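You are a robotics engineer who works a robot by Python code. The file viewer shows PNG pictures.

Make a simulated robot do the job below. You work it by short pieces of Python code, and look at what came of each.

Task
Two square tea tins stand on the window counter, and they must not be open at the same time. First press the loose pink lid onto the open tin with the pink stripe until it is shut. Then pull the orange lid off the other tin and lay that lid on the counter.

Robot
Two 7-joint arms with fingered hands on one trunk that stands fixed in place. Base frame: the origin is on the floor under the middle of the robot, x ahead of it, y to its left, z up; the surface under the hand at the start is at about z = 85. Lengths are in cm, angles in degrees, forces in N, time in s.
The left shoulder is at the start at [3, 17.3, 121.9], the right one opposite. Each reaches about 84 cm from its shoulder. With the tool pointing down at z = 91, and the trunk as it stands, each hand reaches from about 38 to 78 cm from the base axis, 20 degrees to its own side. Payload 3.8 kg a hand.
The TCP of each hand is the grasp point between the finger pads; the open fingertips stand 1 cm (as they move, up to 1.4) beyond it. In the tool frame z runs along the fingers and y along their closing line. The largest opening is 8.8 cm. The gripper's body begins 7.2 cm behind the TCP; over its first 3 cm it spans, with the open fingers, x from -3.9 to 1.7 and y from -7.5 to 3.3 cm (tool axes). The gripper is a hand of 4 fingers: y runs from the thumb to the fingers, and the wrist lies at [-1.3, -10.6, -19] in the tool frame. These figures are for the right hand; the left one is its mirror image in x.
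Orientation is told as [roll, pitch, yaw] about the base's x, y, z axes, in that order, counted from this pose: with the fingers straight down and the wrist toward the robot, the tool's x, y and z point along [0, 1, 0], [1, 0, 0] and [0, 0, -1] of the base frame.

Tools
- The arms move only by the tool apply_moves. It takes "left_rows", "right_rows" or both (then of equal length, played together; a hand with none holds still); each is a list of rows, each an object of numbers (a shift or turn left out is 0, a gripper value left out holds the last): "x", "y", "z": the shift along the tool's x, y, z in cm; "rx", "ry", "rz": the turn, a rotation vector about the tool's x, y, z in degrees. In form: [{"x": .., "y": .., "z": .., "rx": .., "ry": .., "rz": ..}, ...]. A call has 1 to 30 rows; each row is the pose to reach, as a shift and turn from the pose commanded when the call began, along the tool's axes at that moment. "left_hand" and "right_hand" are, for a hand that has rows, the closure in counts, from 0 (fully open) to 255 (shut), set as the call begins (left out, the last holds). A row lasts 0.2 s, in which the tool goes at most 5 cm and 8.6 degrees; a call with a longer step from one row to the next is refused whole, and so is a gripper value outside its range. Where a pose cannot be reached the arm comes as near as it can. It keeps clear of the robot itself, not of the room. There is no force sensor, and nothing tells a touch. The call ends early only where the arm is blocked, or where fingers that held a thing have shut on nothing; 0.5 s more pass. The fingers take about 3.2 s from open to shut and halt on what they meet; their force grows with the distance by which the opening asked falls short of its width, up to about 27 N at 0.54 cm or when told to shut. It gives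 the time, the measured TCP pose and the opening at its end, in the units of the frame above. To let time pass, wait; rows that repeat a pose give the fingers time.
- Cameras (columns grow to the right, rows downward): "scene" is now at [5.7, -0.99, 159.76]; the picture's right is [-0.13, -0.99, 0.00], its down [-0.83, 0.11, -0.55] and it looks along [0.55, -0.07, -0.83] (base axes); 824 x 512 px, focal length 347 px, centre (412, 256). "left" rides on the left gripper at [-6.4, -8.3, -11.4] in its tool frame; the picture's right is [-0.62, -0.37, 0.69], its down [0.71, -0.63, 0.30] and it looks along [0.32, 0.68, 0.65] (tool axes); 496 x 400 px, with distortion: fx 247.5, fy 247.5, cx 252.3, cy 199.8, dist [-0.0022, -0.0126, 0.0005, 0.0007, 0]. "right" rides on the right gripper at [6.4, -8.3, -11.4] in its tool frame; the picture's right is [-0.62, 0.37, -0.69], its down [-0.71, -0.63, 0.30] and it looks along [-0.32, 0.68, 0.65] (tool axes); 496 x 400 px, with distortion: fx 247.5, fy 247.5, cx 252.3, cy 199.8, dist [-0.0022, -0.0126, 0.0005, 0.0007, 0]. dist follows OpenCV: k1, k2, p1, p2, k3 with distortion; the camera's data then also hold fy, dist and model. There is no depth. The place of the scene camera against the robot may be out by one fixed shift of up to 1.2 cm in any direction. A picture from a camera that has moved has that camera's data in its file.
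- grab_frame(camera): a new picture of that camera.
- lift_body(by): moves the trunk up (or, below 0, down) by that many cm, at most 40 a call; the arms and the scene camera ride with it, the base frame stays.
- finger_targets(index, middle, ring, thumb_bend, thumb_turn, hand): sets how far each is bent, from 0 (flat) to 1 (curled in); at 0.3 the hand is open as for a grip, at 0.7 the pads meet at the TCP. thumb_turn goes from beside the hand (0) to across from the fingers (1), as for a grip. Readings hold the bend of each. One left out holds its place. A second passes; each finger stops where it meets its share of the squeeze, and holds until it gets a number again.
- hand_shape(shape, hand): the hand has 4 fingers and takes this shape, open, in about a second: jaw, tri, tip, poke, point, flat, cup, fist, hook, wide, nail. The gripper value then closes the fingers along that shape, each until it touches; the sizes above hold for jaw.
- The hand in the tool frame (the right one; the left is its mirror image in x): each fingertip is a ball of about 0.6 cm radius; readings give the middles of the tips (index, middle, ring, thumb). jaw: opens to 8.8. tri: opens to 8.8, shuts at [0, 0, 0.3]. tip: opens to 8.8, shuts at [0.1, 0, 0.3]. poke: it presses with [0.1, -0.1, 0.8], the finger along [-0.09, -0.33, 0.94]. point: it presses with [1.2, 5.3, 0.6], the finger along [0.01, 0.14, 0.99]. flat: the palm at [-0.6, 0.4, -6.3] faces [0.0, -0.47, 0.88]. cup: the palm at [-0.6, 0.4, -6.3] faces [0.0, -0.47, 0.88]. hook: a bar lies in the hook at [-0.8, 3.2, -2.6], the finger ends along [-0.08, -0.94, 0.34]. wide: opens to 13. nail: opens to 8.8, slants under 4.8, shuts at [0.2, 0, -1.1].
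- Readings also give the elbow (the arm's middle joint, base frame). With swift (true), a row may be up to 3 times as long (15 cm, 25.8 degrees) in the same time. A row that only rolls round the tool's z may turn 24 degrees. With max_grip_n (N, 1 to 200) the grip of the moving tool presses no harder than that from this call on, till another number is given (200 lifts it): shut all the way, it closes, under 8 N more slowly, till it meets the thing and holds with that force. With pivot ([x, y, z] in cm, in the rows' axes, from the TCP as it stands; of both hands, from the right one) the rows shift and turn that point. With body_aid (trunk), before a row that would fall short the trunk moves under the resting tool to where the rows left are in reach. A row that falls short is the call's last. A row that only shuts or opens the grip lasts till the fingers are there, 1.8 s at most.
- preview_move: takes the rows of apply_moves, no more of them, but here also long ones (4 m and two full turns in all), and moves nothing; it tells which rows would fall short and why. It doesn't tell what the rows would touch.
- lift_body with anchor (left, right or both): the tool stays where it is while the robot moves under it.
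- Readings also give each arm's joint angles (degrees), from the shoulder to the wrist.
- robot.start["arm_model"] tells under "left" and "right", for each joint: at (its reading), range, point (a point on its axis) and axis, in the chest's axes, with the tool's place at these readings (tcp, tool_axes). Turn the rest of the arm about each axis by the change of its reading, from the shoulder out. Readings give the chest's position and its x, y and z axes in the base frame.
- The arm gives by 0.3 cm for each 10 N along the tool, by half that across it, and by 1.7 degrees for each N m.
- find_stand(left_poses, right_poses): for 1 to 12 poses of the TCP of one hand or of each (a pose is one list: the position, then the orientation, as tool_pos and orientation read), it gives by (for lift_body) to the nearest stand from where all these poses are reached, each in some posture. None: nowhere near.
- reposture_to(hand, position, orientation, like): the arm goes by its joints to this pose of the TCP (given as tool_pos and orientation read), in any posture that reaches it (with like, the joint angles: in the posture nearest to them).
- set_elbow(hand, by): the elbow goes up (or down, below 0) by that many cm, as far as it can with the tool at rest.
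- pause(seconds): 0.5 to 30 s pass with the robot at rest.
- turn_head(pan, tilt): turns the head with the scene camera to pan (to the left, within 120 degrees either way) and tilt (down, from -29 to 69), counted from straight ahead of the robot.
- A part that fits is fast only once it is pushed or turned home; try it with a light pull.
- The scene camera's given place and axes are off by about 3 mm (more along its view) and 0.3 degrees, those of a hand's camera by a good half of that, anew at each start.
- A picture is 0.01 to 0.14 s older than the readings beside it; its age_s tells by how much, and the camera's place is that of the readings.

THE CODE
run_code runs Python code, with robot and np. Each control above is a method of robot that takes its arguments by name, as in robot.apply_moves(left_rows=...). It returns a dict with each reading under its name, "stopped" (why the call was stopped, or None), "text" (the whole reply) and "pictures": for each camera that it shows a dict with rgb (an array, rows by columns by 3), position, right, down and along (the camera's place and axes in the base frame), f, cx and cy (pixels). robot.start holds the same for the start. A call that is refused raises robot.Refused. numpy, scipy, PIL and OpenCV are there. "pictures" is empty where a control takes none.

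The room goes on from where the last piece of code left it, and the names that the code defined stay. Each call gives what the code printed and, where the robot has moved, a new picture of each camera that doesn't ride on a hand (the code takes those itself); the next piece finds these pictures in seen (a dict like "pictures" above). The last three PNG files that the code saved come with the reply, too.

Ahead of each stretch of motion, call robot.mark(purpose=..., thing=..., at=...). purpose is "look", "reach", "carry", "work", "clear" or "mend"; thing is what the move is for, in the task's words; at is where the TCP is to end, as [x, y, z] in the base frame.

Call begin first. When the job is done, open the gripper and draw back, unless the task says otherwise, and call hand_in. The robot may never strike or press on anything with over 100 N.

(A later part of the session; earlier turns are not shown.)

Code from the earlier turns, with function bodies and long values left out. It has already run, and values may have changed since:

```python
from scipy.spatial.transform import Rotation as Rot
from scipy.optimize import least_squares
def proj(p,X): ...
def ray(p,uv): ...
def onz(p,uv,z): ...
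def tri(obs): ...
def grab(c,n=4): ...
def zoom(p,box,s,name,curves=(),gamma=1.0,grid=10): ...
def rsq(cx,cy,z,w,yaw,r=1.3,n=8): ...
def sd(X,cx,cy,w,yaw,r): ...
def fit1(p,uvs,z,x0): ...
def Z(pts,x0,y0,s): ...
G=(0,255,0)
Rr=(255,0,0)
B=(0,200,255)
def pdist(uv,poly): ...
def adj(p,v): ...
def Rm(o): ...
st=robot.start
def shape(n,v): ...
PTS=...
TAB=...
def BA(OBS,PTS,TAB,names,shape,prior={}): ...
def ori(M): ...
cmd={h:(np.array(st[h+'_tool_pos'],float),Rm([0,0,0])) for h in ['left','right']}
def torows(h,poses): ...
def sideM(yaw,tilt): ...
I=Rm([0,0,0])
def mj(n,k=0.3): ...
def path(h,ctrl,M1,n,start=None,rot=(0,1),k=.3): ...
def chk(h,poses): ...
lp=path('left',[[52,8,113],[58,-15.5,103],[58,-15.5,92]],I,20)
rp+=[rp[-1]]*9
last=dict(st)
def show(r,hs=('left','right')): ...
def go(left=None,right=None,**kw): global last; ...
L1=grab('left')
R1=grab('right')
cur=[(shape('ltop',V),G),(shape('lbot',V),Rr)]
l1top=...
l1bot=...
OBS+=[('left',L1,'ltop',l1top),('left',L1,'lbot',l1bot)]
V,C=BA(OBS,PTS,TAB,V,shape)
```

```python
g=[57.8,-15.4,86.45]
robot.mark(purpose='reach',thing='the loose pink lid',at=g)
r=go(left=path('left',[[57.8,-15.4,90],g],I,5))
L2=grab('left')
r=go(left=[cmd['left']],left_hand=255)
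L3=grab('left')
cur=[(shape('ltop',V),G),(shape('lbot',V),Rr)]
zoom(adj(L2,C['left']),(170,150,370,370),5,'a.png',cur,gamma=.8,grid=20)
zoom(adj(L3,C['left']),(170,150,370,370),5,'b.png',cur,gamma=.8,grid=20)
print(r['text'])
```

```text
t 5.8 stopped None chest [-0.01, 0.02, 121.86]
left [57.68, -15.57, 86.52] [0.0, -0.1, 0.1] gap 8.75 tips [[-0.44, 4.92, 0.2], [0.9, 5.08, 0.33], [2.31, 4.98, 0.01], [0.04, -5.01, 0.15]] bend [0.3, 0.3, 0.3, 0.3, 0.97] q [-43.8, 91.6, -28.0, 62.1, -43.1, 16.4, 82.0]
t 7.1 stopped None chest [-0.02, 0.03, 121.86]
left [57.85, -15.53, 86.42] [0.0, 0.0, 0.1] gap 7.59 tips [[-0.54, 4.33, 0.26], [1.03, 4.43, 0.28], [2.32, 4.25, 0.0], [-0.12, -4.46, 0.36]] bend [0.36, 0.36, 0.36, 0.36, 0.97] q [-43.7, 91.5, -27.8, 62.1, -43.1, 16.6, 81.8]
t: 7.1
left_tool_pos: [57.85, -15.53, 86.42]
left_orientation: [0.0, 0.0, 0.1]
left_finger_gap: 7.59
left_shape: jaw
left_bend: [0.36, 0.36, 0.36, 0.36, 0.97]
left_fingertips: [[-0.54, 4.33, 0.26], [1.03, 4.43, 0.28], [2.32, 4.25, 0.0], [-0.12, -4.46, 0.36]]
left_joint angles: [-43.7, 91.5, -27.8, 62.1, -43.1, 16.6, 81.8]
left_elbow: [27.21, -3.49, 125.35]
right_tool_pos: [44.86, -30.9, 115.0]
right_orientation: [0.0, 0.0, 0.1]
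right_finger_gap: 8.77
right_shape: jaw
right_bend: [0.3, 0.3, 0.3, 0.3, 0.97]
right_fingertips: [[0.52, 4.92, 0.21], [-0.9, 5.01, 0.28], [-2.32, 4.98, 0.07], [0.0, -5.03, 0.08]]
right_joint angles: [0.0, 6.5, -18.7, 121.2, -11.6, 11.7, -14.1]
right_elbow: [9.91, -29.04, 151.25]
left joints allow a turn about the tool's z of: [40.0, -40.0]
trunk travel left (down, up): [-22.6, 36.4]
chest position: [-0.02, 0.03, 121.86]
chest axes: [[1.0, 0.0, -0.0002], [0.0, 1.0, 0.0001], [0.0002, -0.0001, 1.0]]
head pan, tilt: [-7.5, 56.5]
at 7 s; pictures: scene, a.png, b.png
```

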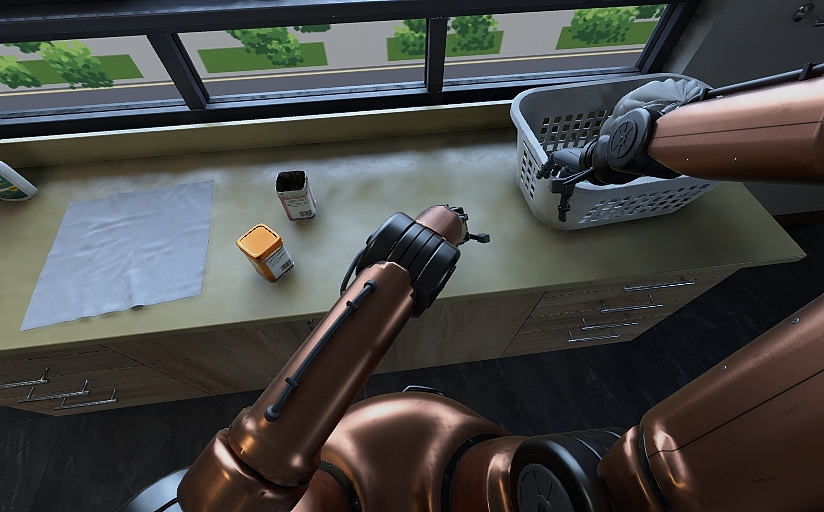

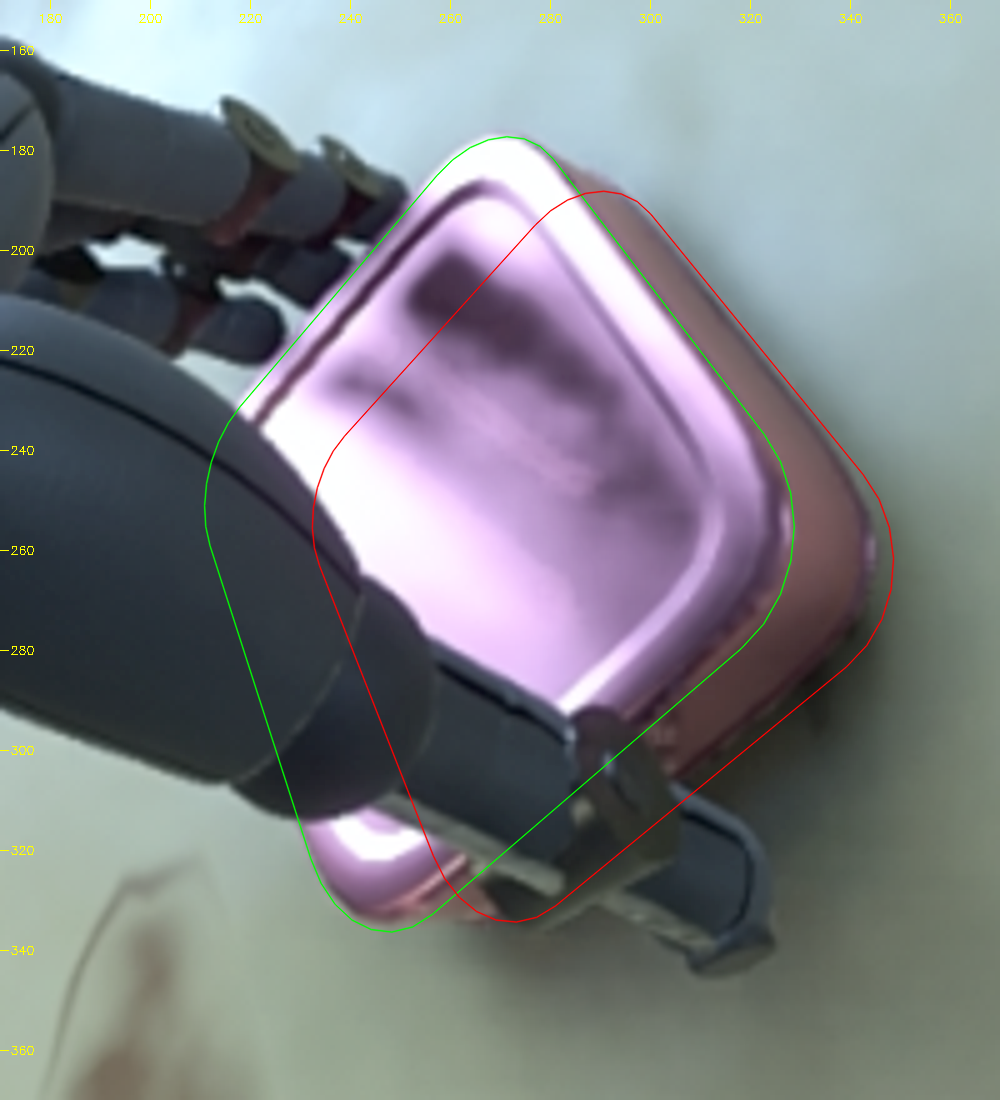

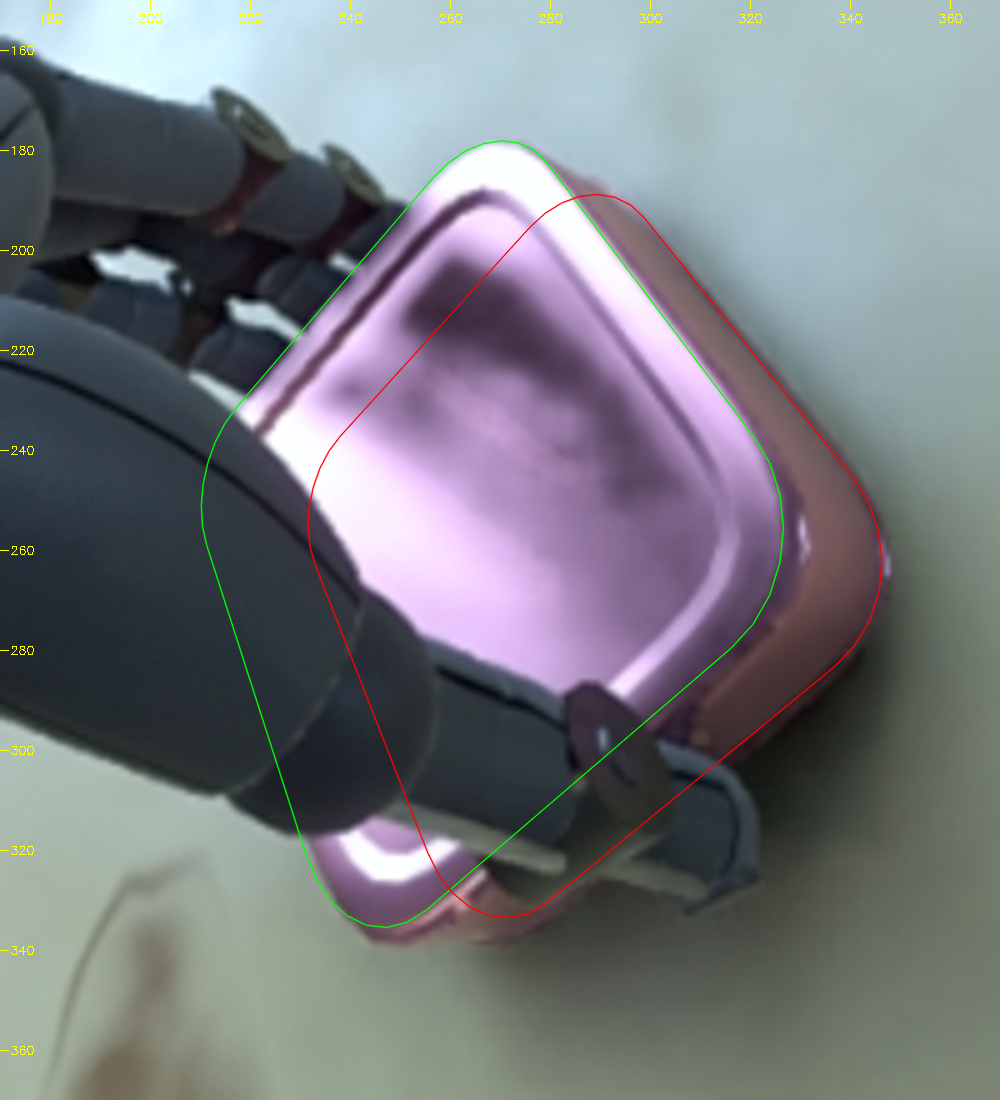

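```python
hv=[74.2,20.35,101.5]
lp=path('left',[[57.8,-15.4,101],[68,3,105],hv],I,17)
print(chk('left',lp));print([np.round(p[0],1).tolist() for p in lp])
pv=robot.preview_move(left_rows=torows('left',lp))['text'];print(pv)
if pv.startswith('every'):
    robot.mark(purpose='carry',thing='the pink lid to the open tin with the pink stripe',at=hv)
    r=go(left=lp)
    L4=grab('left')
    cur=[(shape('prim',V),G),(shape('psh',V),B),(shape('pbot',V),Rr)]
    zoom(adj(L4,C['left']),(190,150,440,370),5,'a.png',cur,gamma=.8,grid=20)
    zoom(adj(L4,C['left']),(210,165,420,350),7,'b.png',gamma=.8,grid=20)
    print({k:v for k,v in L4.items() if k!='rgb'})
```

```text
(np.float64(3.573033491922227), np.float64(0.0))
[[57.8, -15.4, 87.0], [57.9, -15.3, 88.6], [58.2, -14.7, 91.0], [58.9, -13.5, 93.8], [59.9, -11.4, 96.4], [61.3, -8.8, 98.4], [62.7, -5.9, 100.0], [64.2, -2.9, 101.1], [65.7, 0.2, 101.9], [67.2, 3.4, 102.4], [68.7, 6.7, 102.6], [70.1, 10.0, 102.7], [71.5, 13.2, 102.5], [72.6, 16.1, 102.2], [73.5, 18.4, 101.9], [74.0, 19.8, 101.6], [74.2, 20.4, 101.5]]
every row is in reach
left fingertips at the last pose, as now bent (base frame): [[78.5, 19.8, 101.2], [78.6, 21.3, 101.2], [78.5, 22.6, 101.5], [69.7, 20.2, 101.2]]
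t 10.8 stopped None chest [0.0, 0.04, 121.86]
left [74.18, 20.3, 101.58] [0.0, 0.0, 0.1] gap 7.59 tips [[-0.53, 4.23, 0.33], [0.92, 4.44, 0.32], [2.26, 4.42, 0.03], [0.05, -4.47, 0.14]] bend [0.36, 0.36, 0.36, 0.37, 0.98] q [6.8, 71.1, 7.9, 39.3, -35.4, 34.0, 9.8]
{'position': array([ 65.93,  13.93, 112.98]), 'right': array([-0.3682, -0.6194, -0.6934]), 'down': array([-0.6305,  0.7144, -0.3034]), 'along': array([ 0.6833,  0.3255, -0.6536]), 'f': 247.5, 'cx': 252.3, 'cy': 199.8, 'fy': 247.5, 'dist': array([-0.0022, -0.0126,  0.0005,  0.0007,  0.    ]), 'model': 'radial', 'age_s': 0.095}
at 11 s; pictures: scene, a.png, b.png
```

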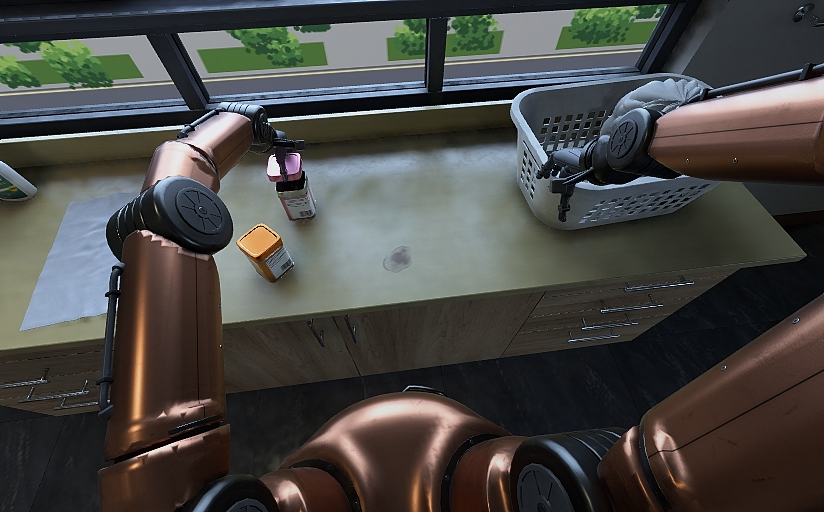

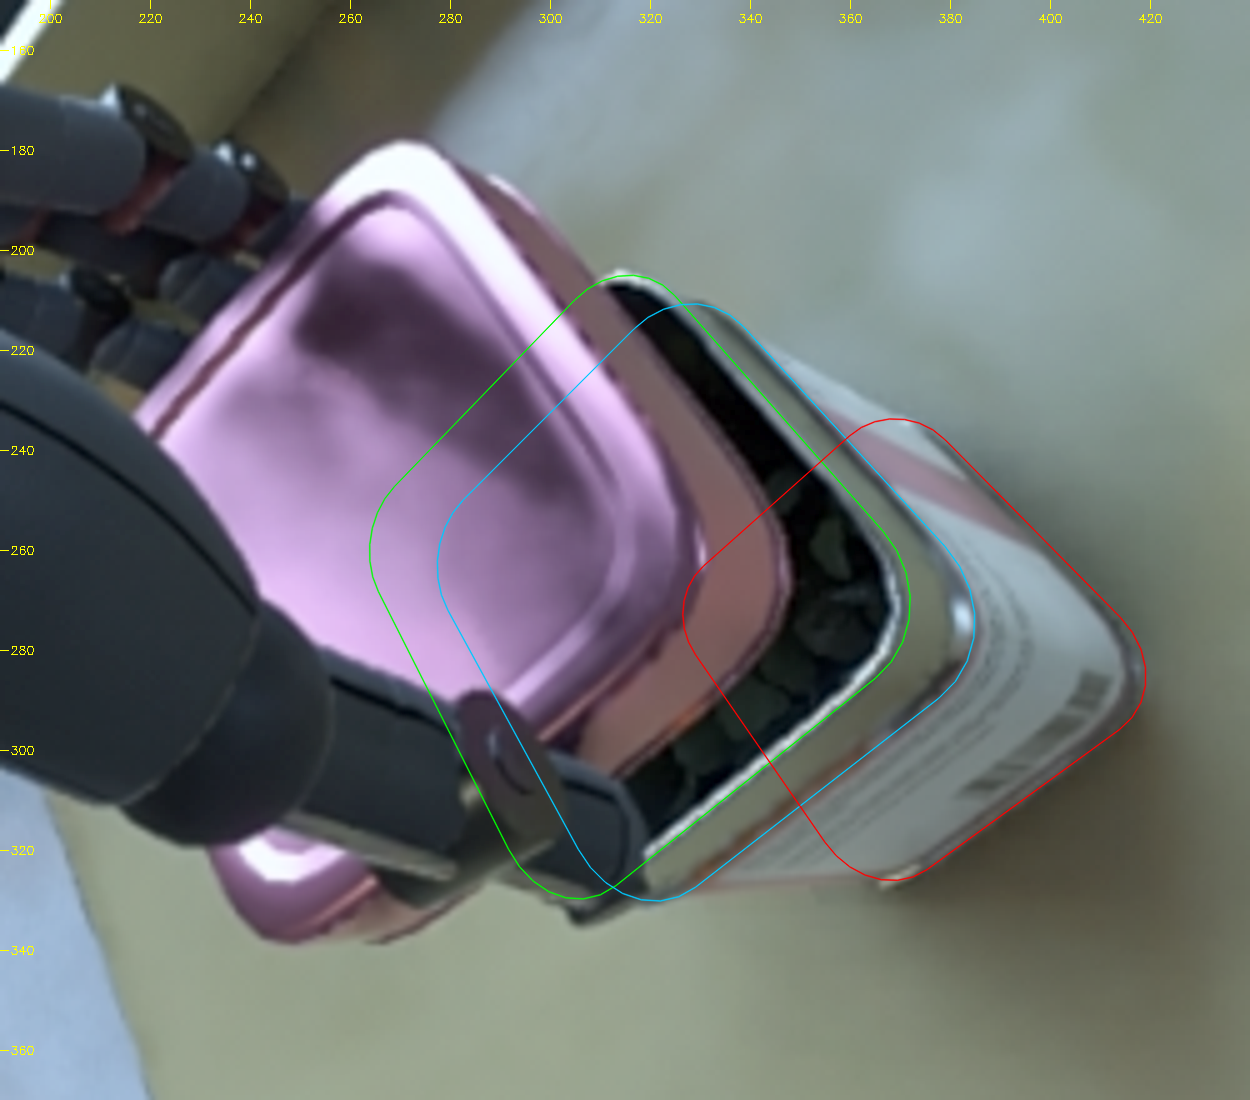

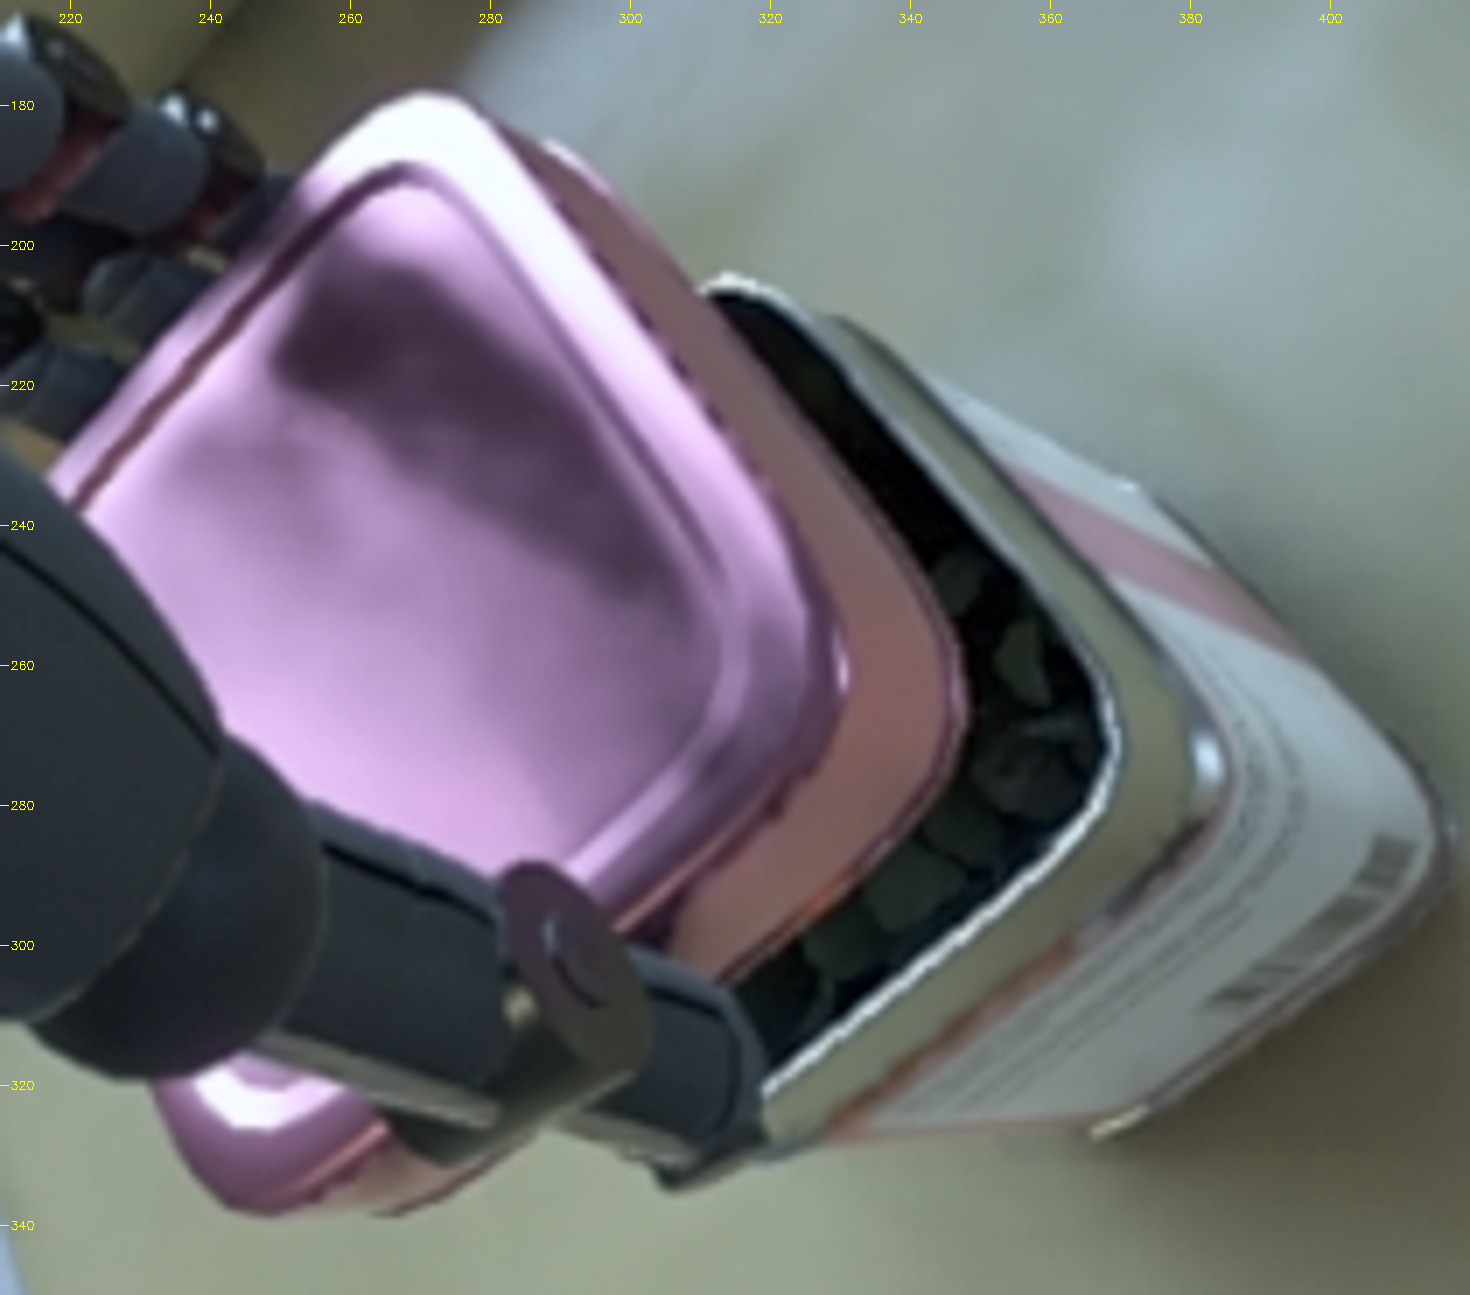

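```python
S4=grab('scene');R4=grab('right')
zoom(L2,(210,165,420,350),7,'a.png',gamma=.8,grid=20)
zoom(S4,(250,135,330,230),12,'b.png',gamma=.8)
print(proj(R4,[74.2,20.8,98]))
```

```text
[[  27.22823179 -116.84422943]]
at 11 s; pictures: a.png, b.png
```

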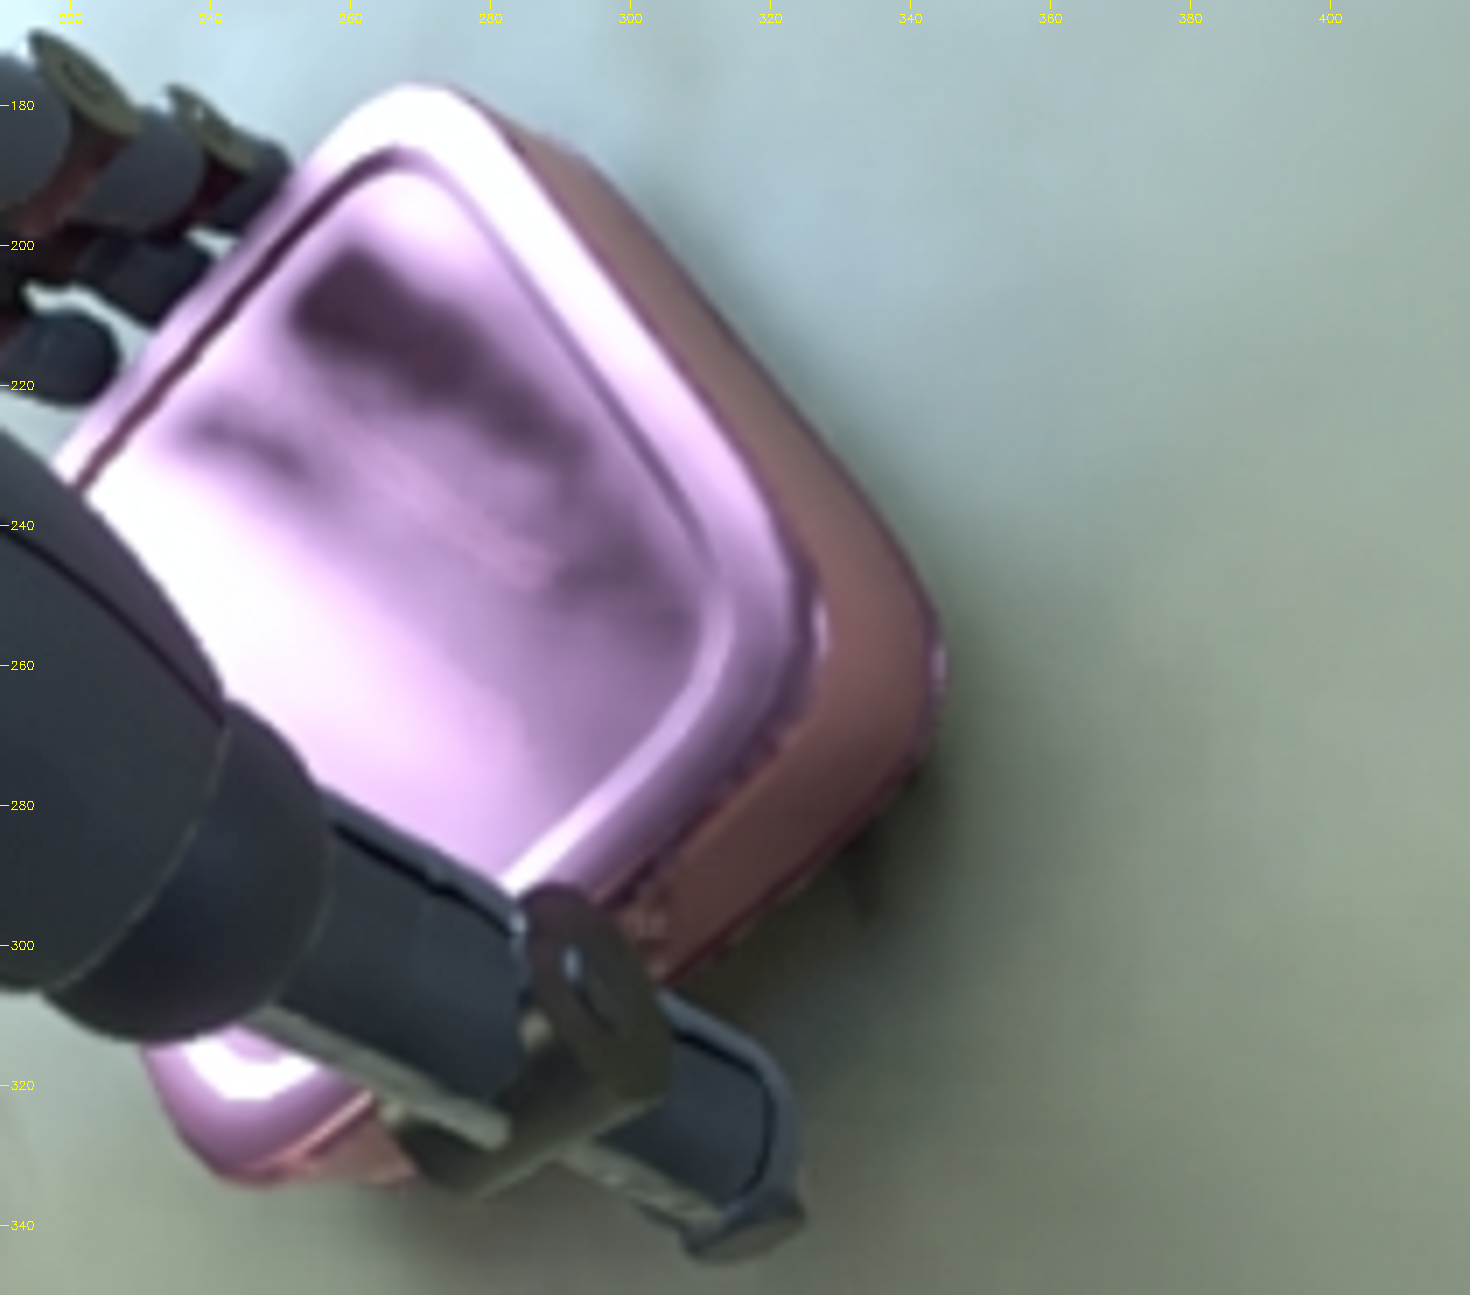

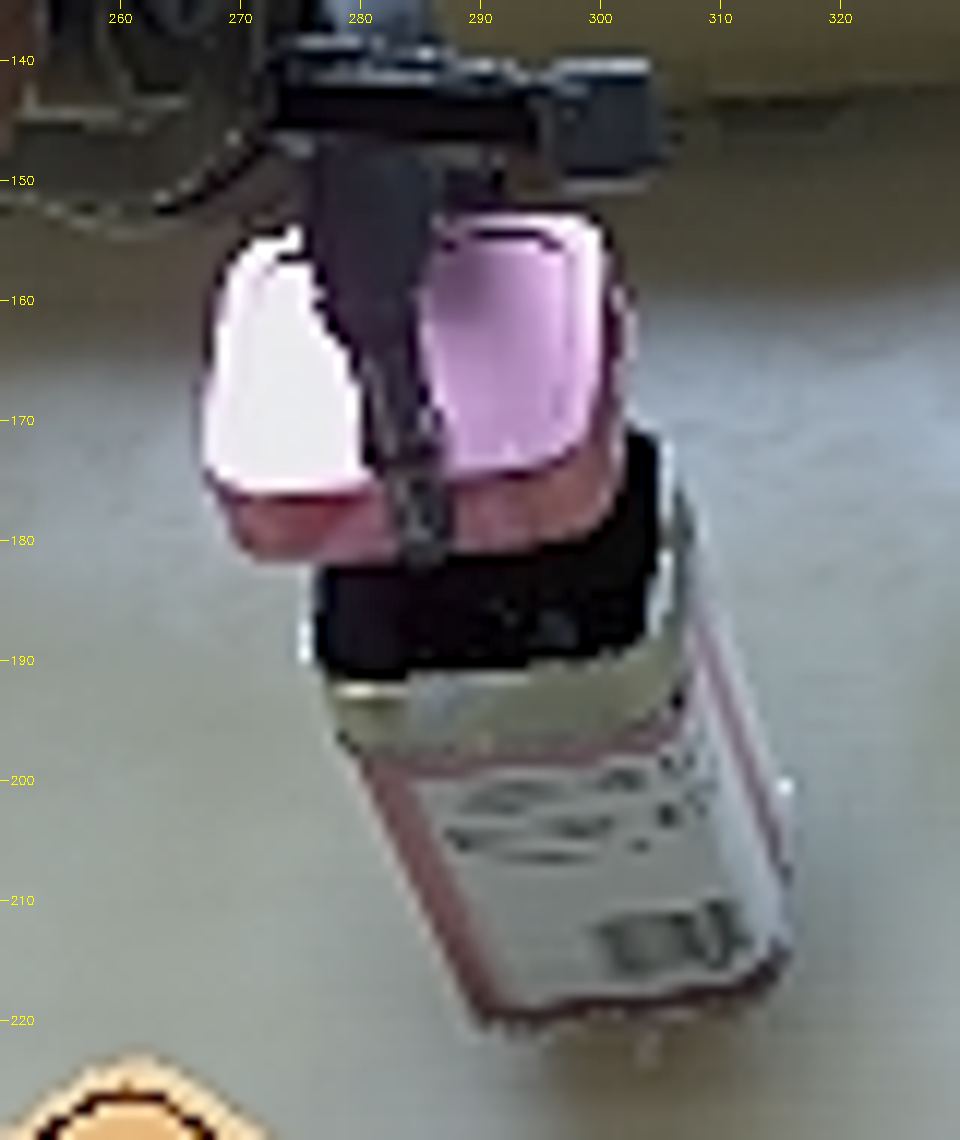

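```python
def held(v,dz,w=None,r=None):
    X=rsq(0,0,dz,w or v['wl'],0,r or v['r'])
    return X@Rot.from_euler('xyz',[v['hr'],v['hp'],v['ha']],degrees=True).as_matrix().T+[v['hx'],v['hy'],v['hz']]
def shape2(n,v):
    if n=='htop': return held(v,v['hl'],v['wt'])
    if n=='hbot': return held(v,0)
    if n=='hgr': return held(v,v['hl']+v['hg'],v['wg'],v['rg'])
    if n=='lgr': return rsq(v['lx'],v['ly'],v['zt']+v['hl']+v['hg'],v['wg'],v['la'],v['rg'])
    if n=='ltop': return rsq(v['lx'],v['ly'],v['zt']+v['hl'],v['wt'],v['la'],v['r'])
    return shape(n,v)
z7=lambda p:Z(p,210,165,7)
O2=[('left',L2,'ltop',z7([(420,83),(350,112),(150,345),(62,455),(150,1075),(185,1145),(245,1183),(330,1135),(610,897),(700,812),(785,735),(822,630),(790,530),(700,385),(600,250)])),
('left',L2,'lbot',z7([(600,170),(700,292),(800,412),(900,545),(947,660),(920,768),(840,852),(740,935),(680,985),(400,1188)])),
('left',L2,'lgr',z7([(85,478),(170,380),(260,275),(330,195),(395,157),(470,205),(550,312),(630,422),(700,530)])),
('left',L1,'lgr',Z([(128,560),(180,465),(300,343),(420,226),(492,187),(570,228),(650,325),(750,448),(820,540)],250,190,8)),
('left',L4,'htop',z7([(430,91),(360,120),(160,343),(60,462),(165,1120),(200,1180),(262,1216),(345,1162),(630,930),(720,848),(800,772),(844,668),(812,560),(715,410),(610,265)])),
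('left',L4,'hbot',z7([(610,185),(700,292),(800,412),(915,565),(969,695),(942,790),(865,873),(790,938),(735,985),(400,1216),(470,1178)])),
('left',L4,'hgr',z7([(82,497),(170,395),(260,290),(335,208),(402,172),(475,217),(560,335),(645,452),(715,565)])),
('left',L4,'prim',z7([(730,272),(790,297),(880,388),(980,497),(1075,615),(1122,735),(1090,830),(1000,915),(900,995),(790,1085)])),
('left',L4,'psh',z7([(850,317),(930,382),(1020,480),(1120,595),(1200,690),(1230,770),(1200,848),(1100,932),(980,1030),(860,1127),(770,1160)])),
('left',L4,'pbot',z7([(1140,480),(1220,562),(1300,648),(1400,740),(1457,835),(1420,925),(1300,1012),(1190,1090),(1105,1138)])),
('scene',S4,'htop',Z([(470,212),(570,211),(607,260),(603,380),(575,455),(480,478),(300,494),(225,488),(200,430),(213,320),(255,238)],250,135,12)),
('scene',S4,'hbot',Z([(270,563),(350,562),(500,550),(590,533),(625,460),(635,330)],250,135,12))]
def BA2(OBS,PTS,TAB,names,shape,prior={},showfrom=0):
    keys=list(names);pics=[]
    for cam,p,*_ in OBS:
        if cam!='scene' and not any(p is q for q in pics): pics.append(p)
    nk=len(keys)
    def cams(x):
        c=dict(zip(['scene','left','right'],x[nk:nk+18].reshape(3,6)));d={id(p):e for p,e in zip(pics,x[nk+18:].reshape(-1,6))}
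        return c,lambda cam,p: adj(p,c[cam]+d.get(id(p),0))
    def res(x,show=False):
        v=dict(zip(keys,x));c,A=cams(x);o=[]
        for i,(cam,p,n,uv) in enumerate(OBS):
            e=pdist(np.array(uv),proj(A(cam,p),shape(n,v)));o.append(e/0.6)
            if show and i>=showfrom: print(cam,n,np.round(e,1))
        for cam,p,X,uv in PTS: o.append(proj(A(cam,p),X)[0]-uv)
        for a,b,dz in TAB: o.append(proj(A(*b[:2]),onz(A(*a[:2]),a[2],v['zt']+dz))[0]-b[2])
        o+=[c['scene']/[.7,.7,.7,.3,.3,.3],c['left']/[.15,.15,.2,.17,.17,.17],c['right']/[.15,.15,.2,.17,.17,.17],x[nk+18:]/0.07]
        o.append(np.array([(v[k]-m)/s for k,(m,s) in prior.items()]))
        return np.concatenate(o)
    s=least_squares(res,np.r_[[names[k] for k in keys],np.zeros(18+6*len(pics))],loss='soft_l1',max_nfev=40)
    cov=np.linalg.pinv(s.jac.T@s.jac);sig=np.sqrt(np.diag(cov));res(s.x,True)
    print({k:(round(a,2),round(b,2)) for k,a,b in zip(keys,s.x.tolist(),sig.tolist())});print(np.round(s.x[nk:].reshape(-1,6),2))
    return dict(zip(keys,s.x)),*cams(s.x)
N=dict(V,wt=7.5,wg=6.3,rg=1.0,hg=0,hx=74.1,hy=20.8,hz=100.1,hr=0,hp=0,ha=0)
V2,C2,A2=BA2(OBS+O2,PTS,TAB,N,shape2,{'hg':(0,.2)},len(OBS))
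```

```text
left ltop [ 0.   0.2 -0.1 -0.7 -0.4 -0.3  0.3 -1.  -0.4 -1.1  0.2  0.9 -0.9  0.8
  1.2]
left lbot [-0.3 -0.4 -0.1 -1.  -0.7 -0.3  0.2  0.2  0.2  0.8]
left lgr [-0.  -0.1  0.   0.   0.1 -0.2  0.3  0.5  0. ]
left lgr [ 0.  -0.   0.2 -0.1  0.4  0.1  0.2  0.2 -0.3]
left htop [ 0.5  0.2  0.2 -0.2 -0.9 -0.5  0.6 -0.8 -0.1 -0.8 -0.3  1.2 -0.5  0.7
  1.2]
left hbot [-0.4 -0.1  0.3 -0.6  0.  -0.2  0.2  0.7  1.   1.4 -1.2]
left hgr [-0.3 -0.1  0.2  0.  -0.2 -0.4 -0.1  0.2 -0.6]
left prim [ 0.4 -0.1  0.7  1.1  0.  -1.8 -1.   0.3  0.3  0.4]
left psh [ 0.4  0.4  0.4 -0.3 -0.6  0.6 -0.   0.   0.5  0.9 -0.6]
left pbot [ 0.7 -0.9 -1.4 -0.5 -0.9  0.1  0.  -0.2  0.2]
scene htop [0.6 0.5 0.3 0.7 0.5 0.2 0.4 0.3 0.6 0.9 0.8]
scene hbot [0.1 0.2 0.2 0.3 0.3 0.4]
{'zt': (85.21, 0.11), 'H': (11.28, 0.07), 'hn': (2.05, 0.06), 'hl': (1.87, 0.05), 'Ho': (11.48, 0.11), 'wl': (7.64, 0.03), 'wn': (7.3, 0.04), 'wb': (7.53, 0.05), 'r': (1.4, 0.03), 'px': (74.16, 0.12), 'py': (20.74, 0.08), 'pa': (0.61, 0.4), 'ox': (56.02, 0.11), 'oy': (26.73, 0.07), 'oa': (44.24, 0.7), 'lx': (57.91, 0.1), 'ly': (-14.99, 0.07), 'la': (-0.08, 0.28), 'wt': (7.51, 0.03), 'wg': (6.32, 0.04), 'rg': (1.14, 0.08), 'hg': (0.02, 0.02), 'hx': (74.14, 0.12), 'hy': (20.82, 0.08), 'hz': (100.18, 0.12), 'hr': (0.2, 0.51), 'hp': (-0.7, 0.45), 'ha': (-0.44, 0.44)}
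[[ 0.35 -0.12  0.37  0.07 -0.01 -0.12]
 [-0.01 -0.03  0.01  0.13  0.   -0.09]
 [-0.02 -0.12 -0.09 -0.2   0.   -0.04]
 [-0.   -0.02 -0.01 -0.02  0.   -0.01]
 [ 0.    0.04 -0.   -0.02 -0.    0.01]
 [-0.04 -0.05  0.06  0.01 -0.02  0.  ]
 [ 0.01 -0.01 -0.07  0.01 -0.   -0.01]
 [ 0.02  0.01  0.01  0.01  0.03 -0.02]]
at 11 s; pictures: none, as the robot has not moved
```

```python
p0,M0=cmd['left']
dR=Rot.from_euler('xyz',[-0.1,0.5,1.0],degrees=True).as_matrix()
lidc=np.array([V2['hx'],V2['hy'],V2['hz']]);off=lidc-p0
Mp=dR@M0
def tcp_for(zb): return np.array([V2['px'],V2['py'],zb])-dR@off
t1=tcp_for(95.9);print(off,t1)
robot.mark(purpose='carry',thing='the pink lid onto the open tin with the pink stripe',at=t1.round(2).tolist())
r=go(left=path('left',[tcp_for(99),t1],Mp,6,rot=(0,.6)))
L5=grab('left')
cur=[(shape2('prim',V2),G),(shape2('psh',V2),B),(shape2('pbot',V2),Rr)]
zoom(A2('left',L5),(210,165,420,350),7,'a.png',cur,gamma=.8,grid=20)
print({k:v for k,v in L5.items() if k!='rgb'})
```

```text
[-0.06182294  0.4686466  -1.31680525] [74.24067389 20.27411901 97.21703151]
t 12.4 stopped None chest [0.0, 0.04, 121.86]
left [74.3, 20.3, 97.24] [0.0, 0.2, 0.9] gap 7.59 tips [[-0.5, 4.28, 0.21], [0.94, 4.35, 0.3], [2.32, 4.3, 0.07], [0.05, -4.45, 0.2]] bend [0.36, 0.36, 0.36, 0.37, 0.98] q [7.3, 76.2, 6.5, 36.6, -35.6, 31.2, 10.9]
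{'position': array([ 66.09,  13.65, 108.59]), 'right': array([-0.3617, -0.6247, -0.692 ]), 'down': array([-0.6414,  0.7055, -0.3015]), 'along': array([ 0.6766,  0.3348, -0.6559]), 'f': 247.5, 'cx': 252.3, 'cy': 199.8, 'fy': 247.5, 'dist': array([-0.0022, -0.0126,  0.0005,  0.0007,  0.    ]), 'model': 'radial', 'age_s': 0.092}
at 12 s; pictures: scene, a.png
```

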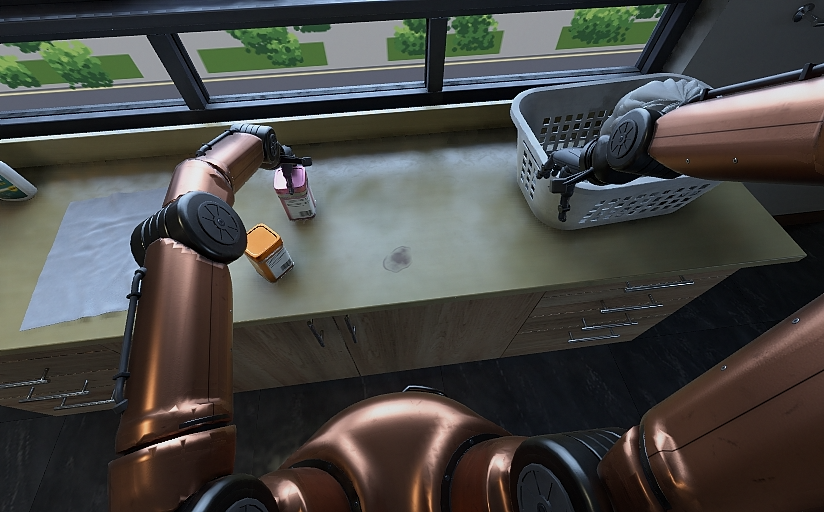

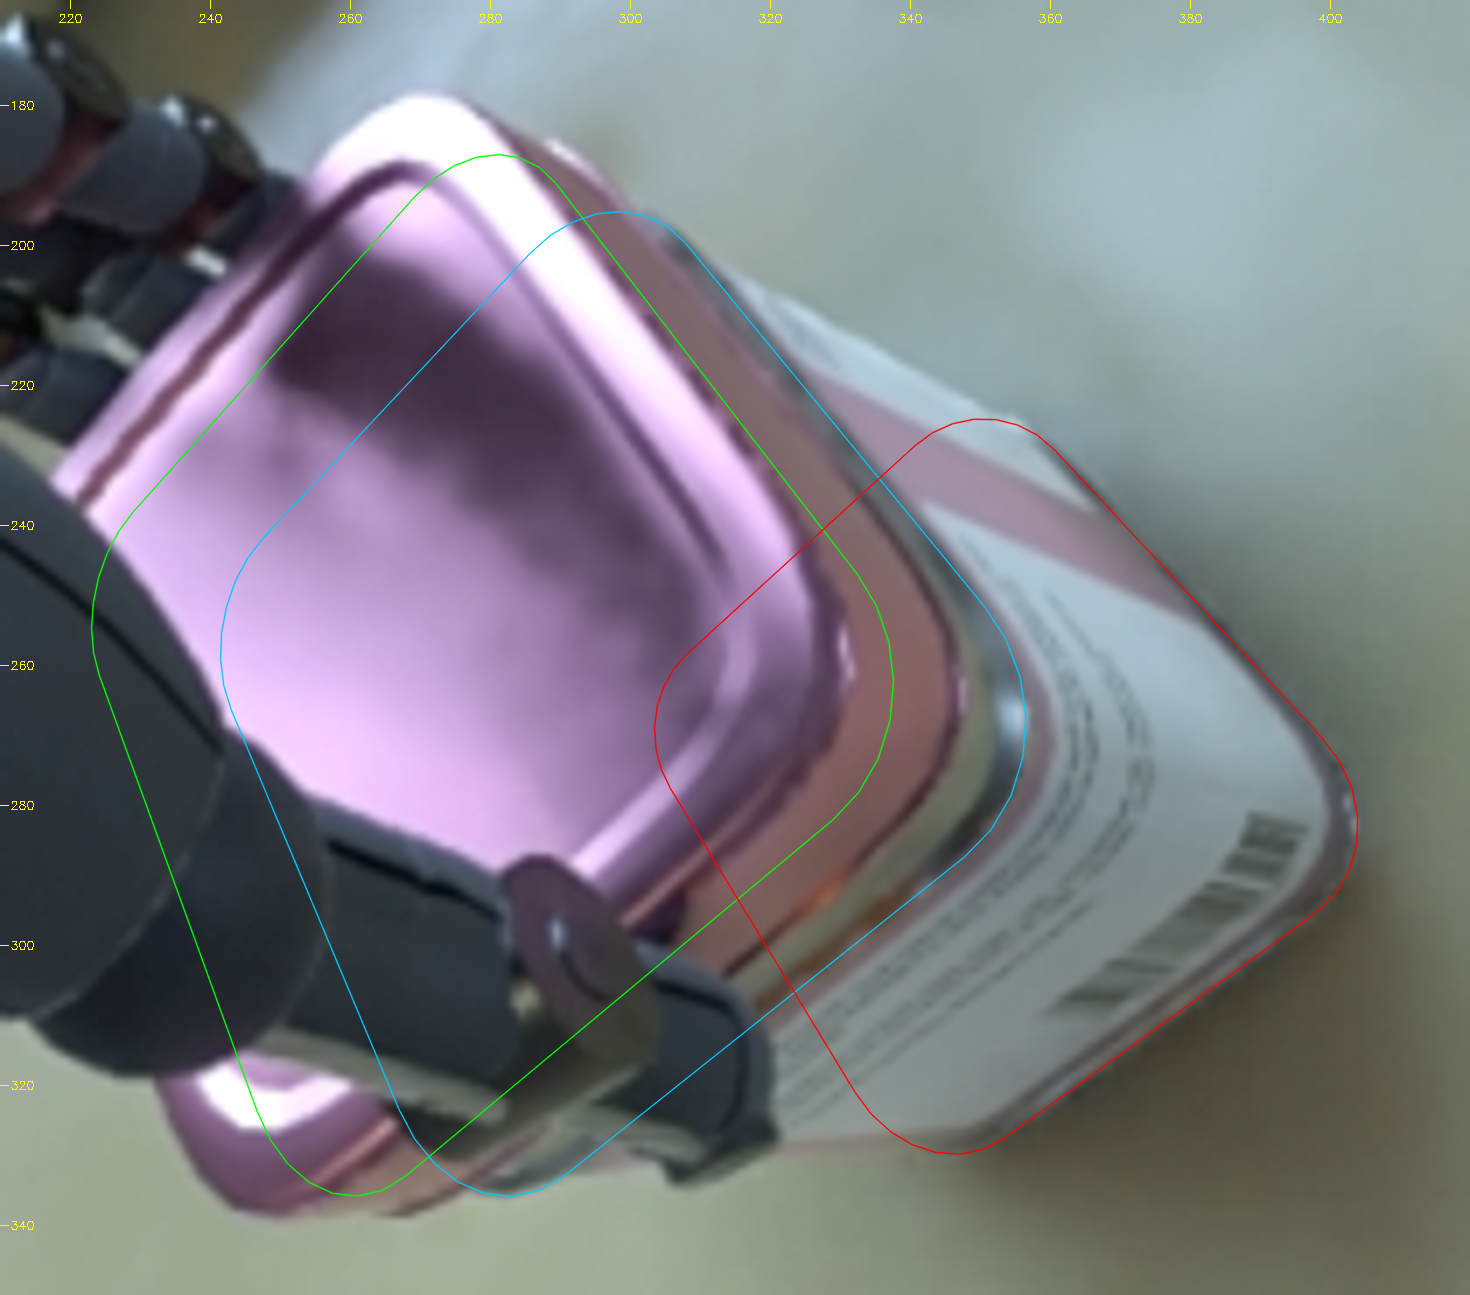

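```python
t2=tcp_for(93.85)
robot.mark(purpose='work',thing='press the pink lid onto the tin with the pink stripe',at=t2.round(2).tolist())
r=go(left=path('left',[t2],Mp,6))
L6=grab('left');S6=grab('scene')
zoom(A2('left',L6),(210,165,420,350),7,'a.png',cur[1:],gamma=.8,grid=20)
zoom(S6,(250,135,330,230),12,'b.png',gamma=.8)
print({k:v for k,v in L6.items() if k!='rgb'},t2)
```

```text
t 13.8 stopped None chest [-0.18, -0.1, 121.85]
left [74.4, 20.29, 96.2] [0.0, 0.2, 1.0] gap 7.56 tips [[-0.47, 4.25, 0.41], [0.94, 4.35, 0.3], [2.32, 4.3, 0.07], [-0.02, -4.53, 0.18]] bend [0.36, 0.36, 0.37, 0.37, 0.98] q [7.6, 78.8, 7.0, 33.2, -35.2, 31.9, 9.7]
{'position': array([ 66.04,  13.75, 107.6 ]), 'right': array([-0.362 , -0.6254, -0.6912]), 'down': array([-0.6436,  0.7041, -0.3   ]), 'along': array([ 0.6744,  0.3363, -0.6575]), 'f': 247.5, 'cx': 252.3, 'cy': 199.8, 'fy': 247.5, 'dist': array([-0.0022, -0.0126,  0.0005,  0.0007,  0.    ]), 'model': 'radial', 'age_s': 0.09} [74.24067389 20.27411901 95.16703151]
at 14 s; pictures: scene, a.png, b.png
```

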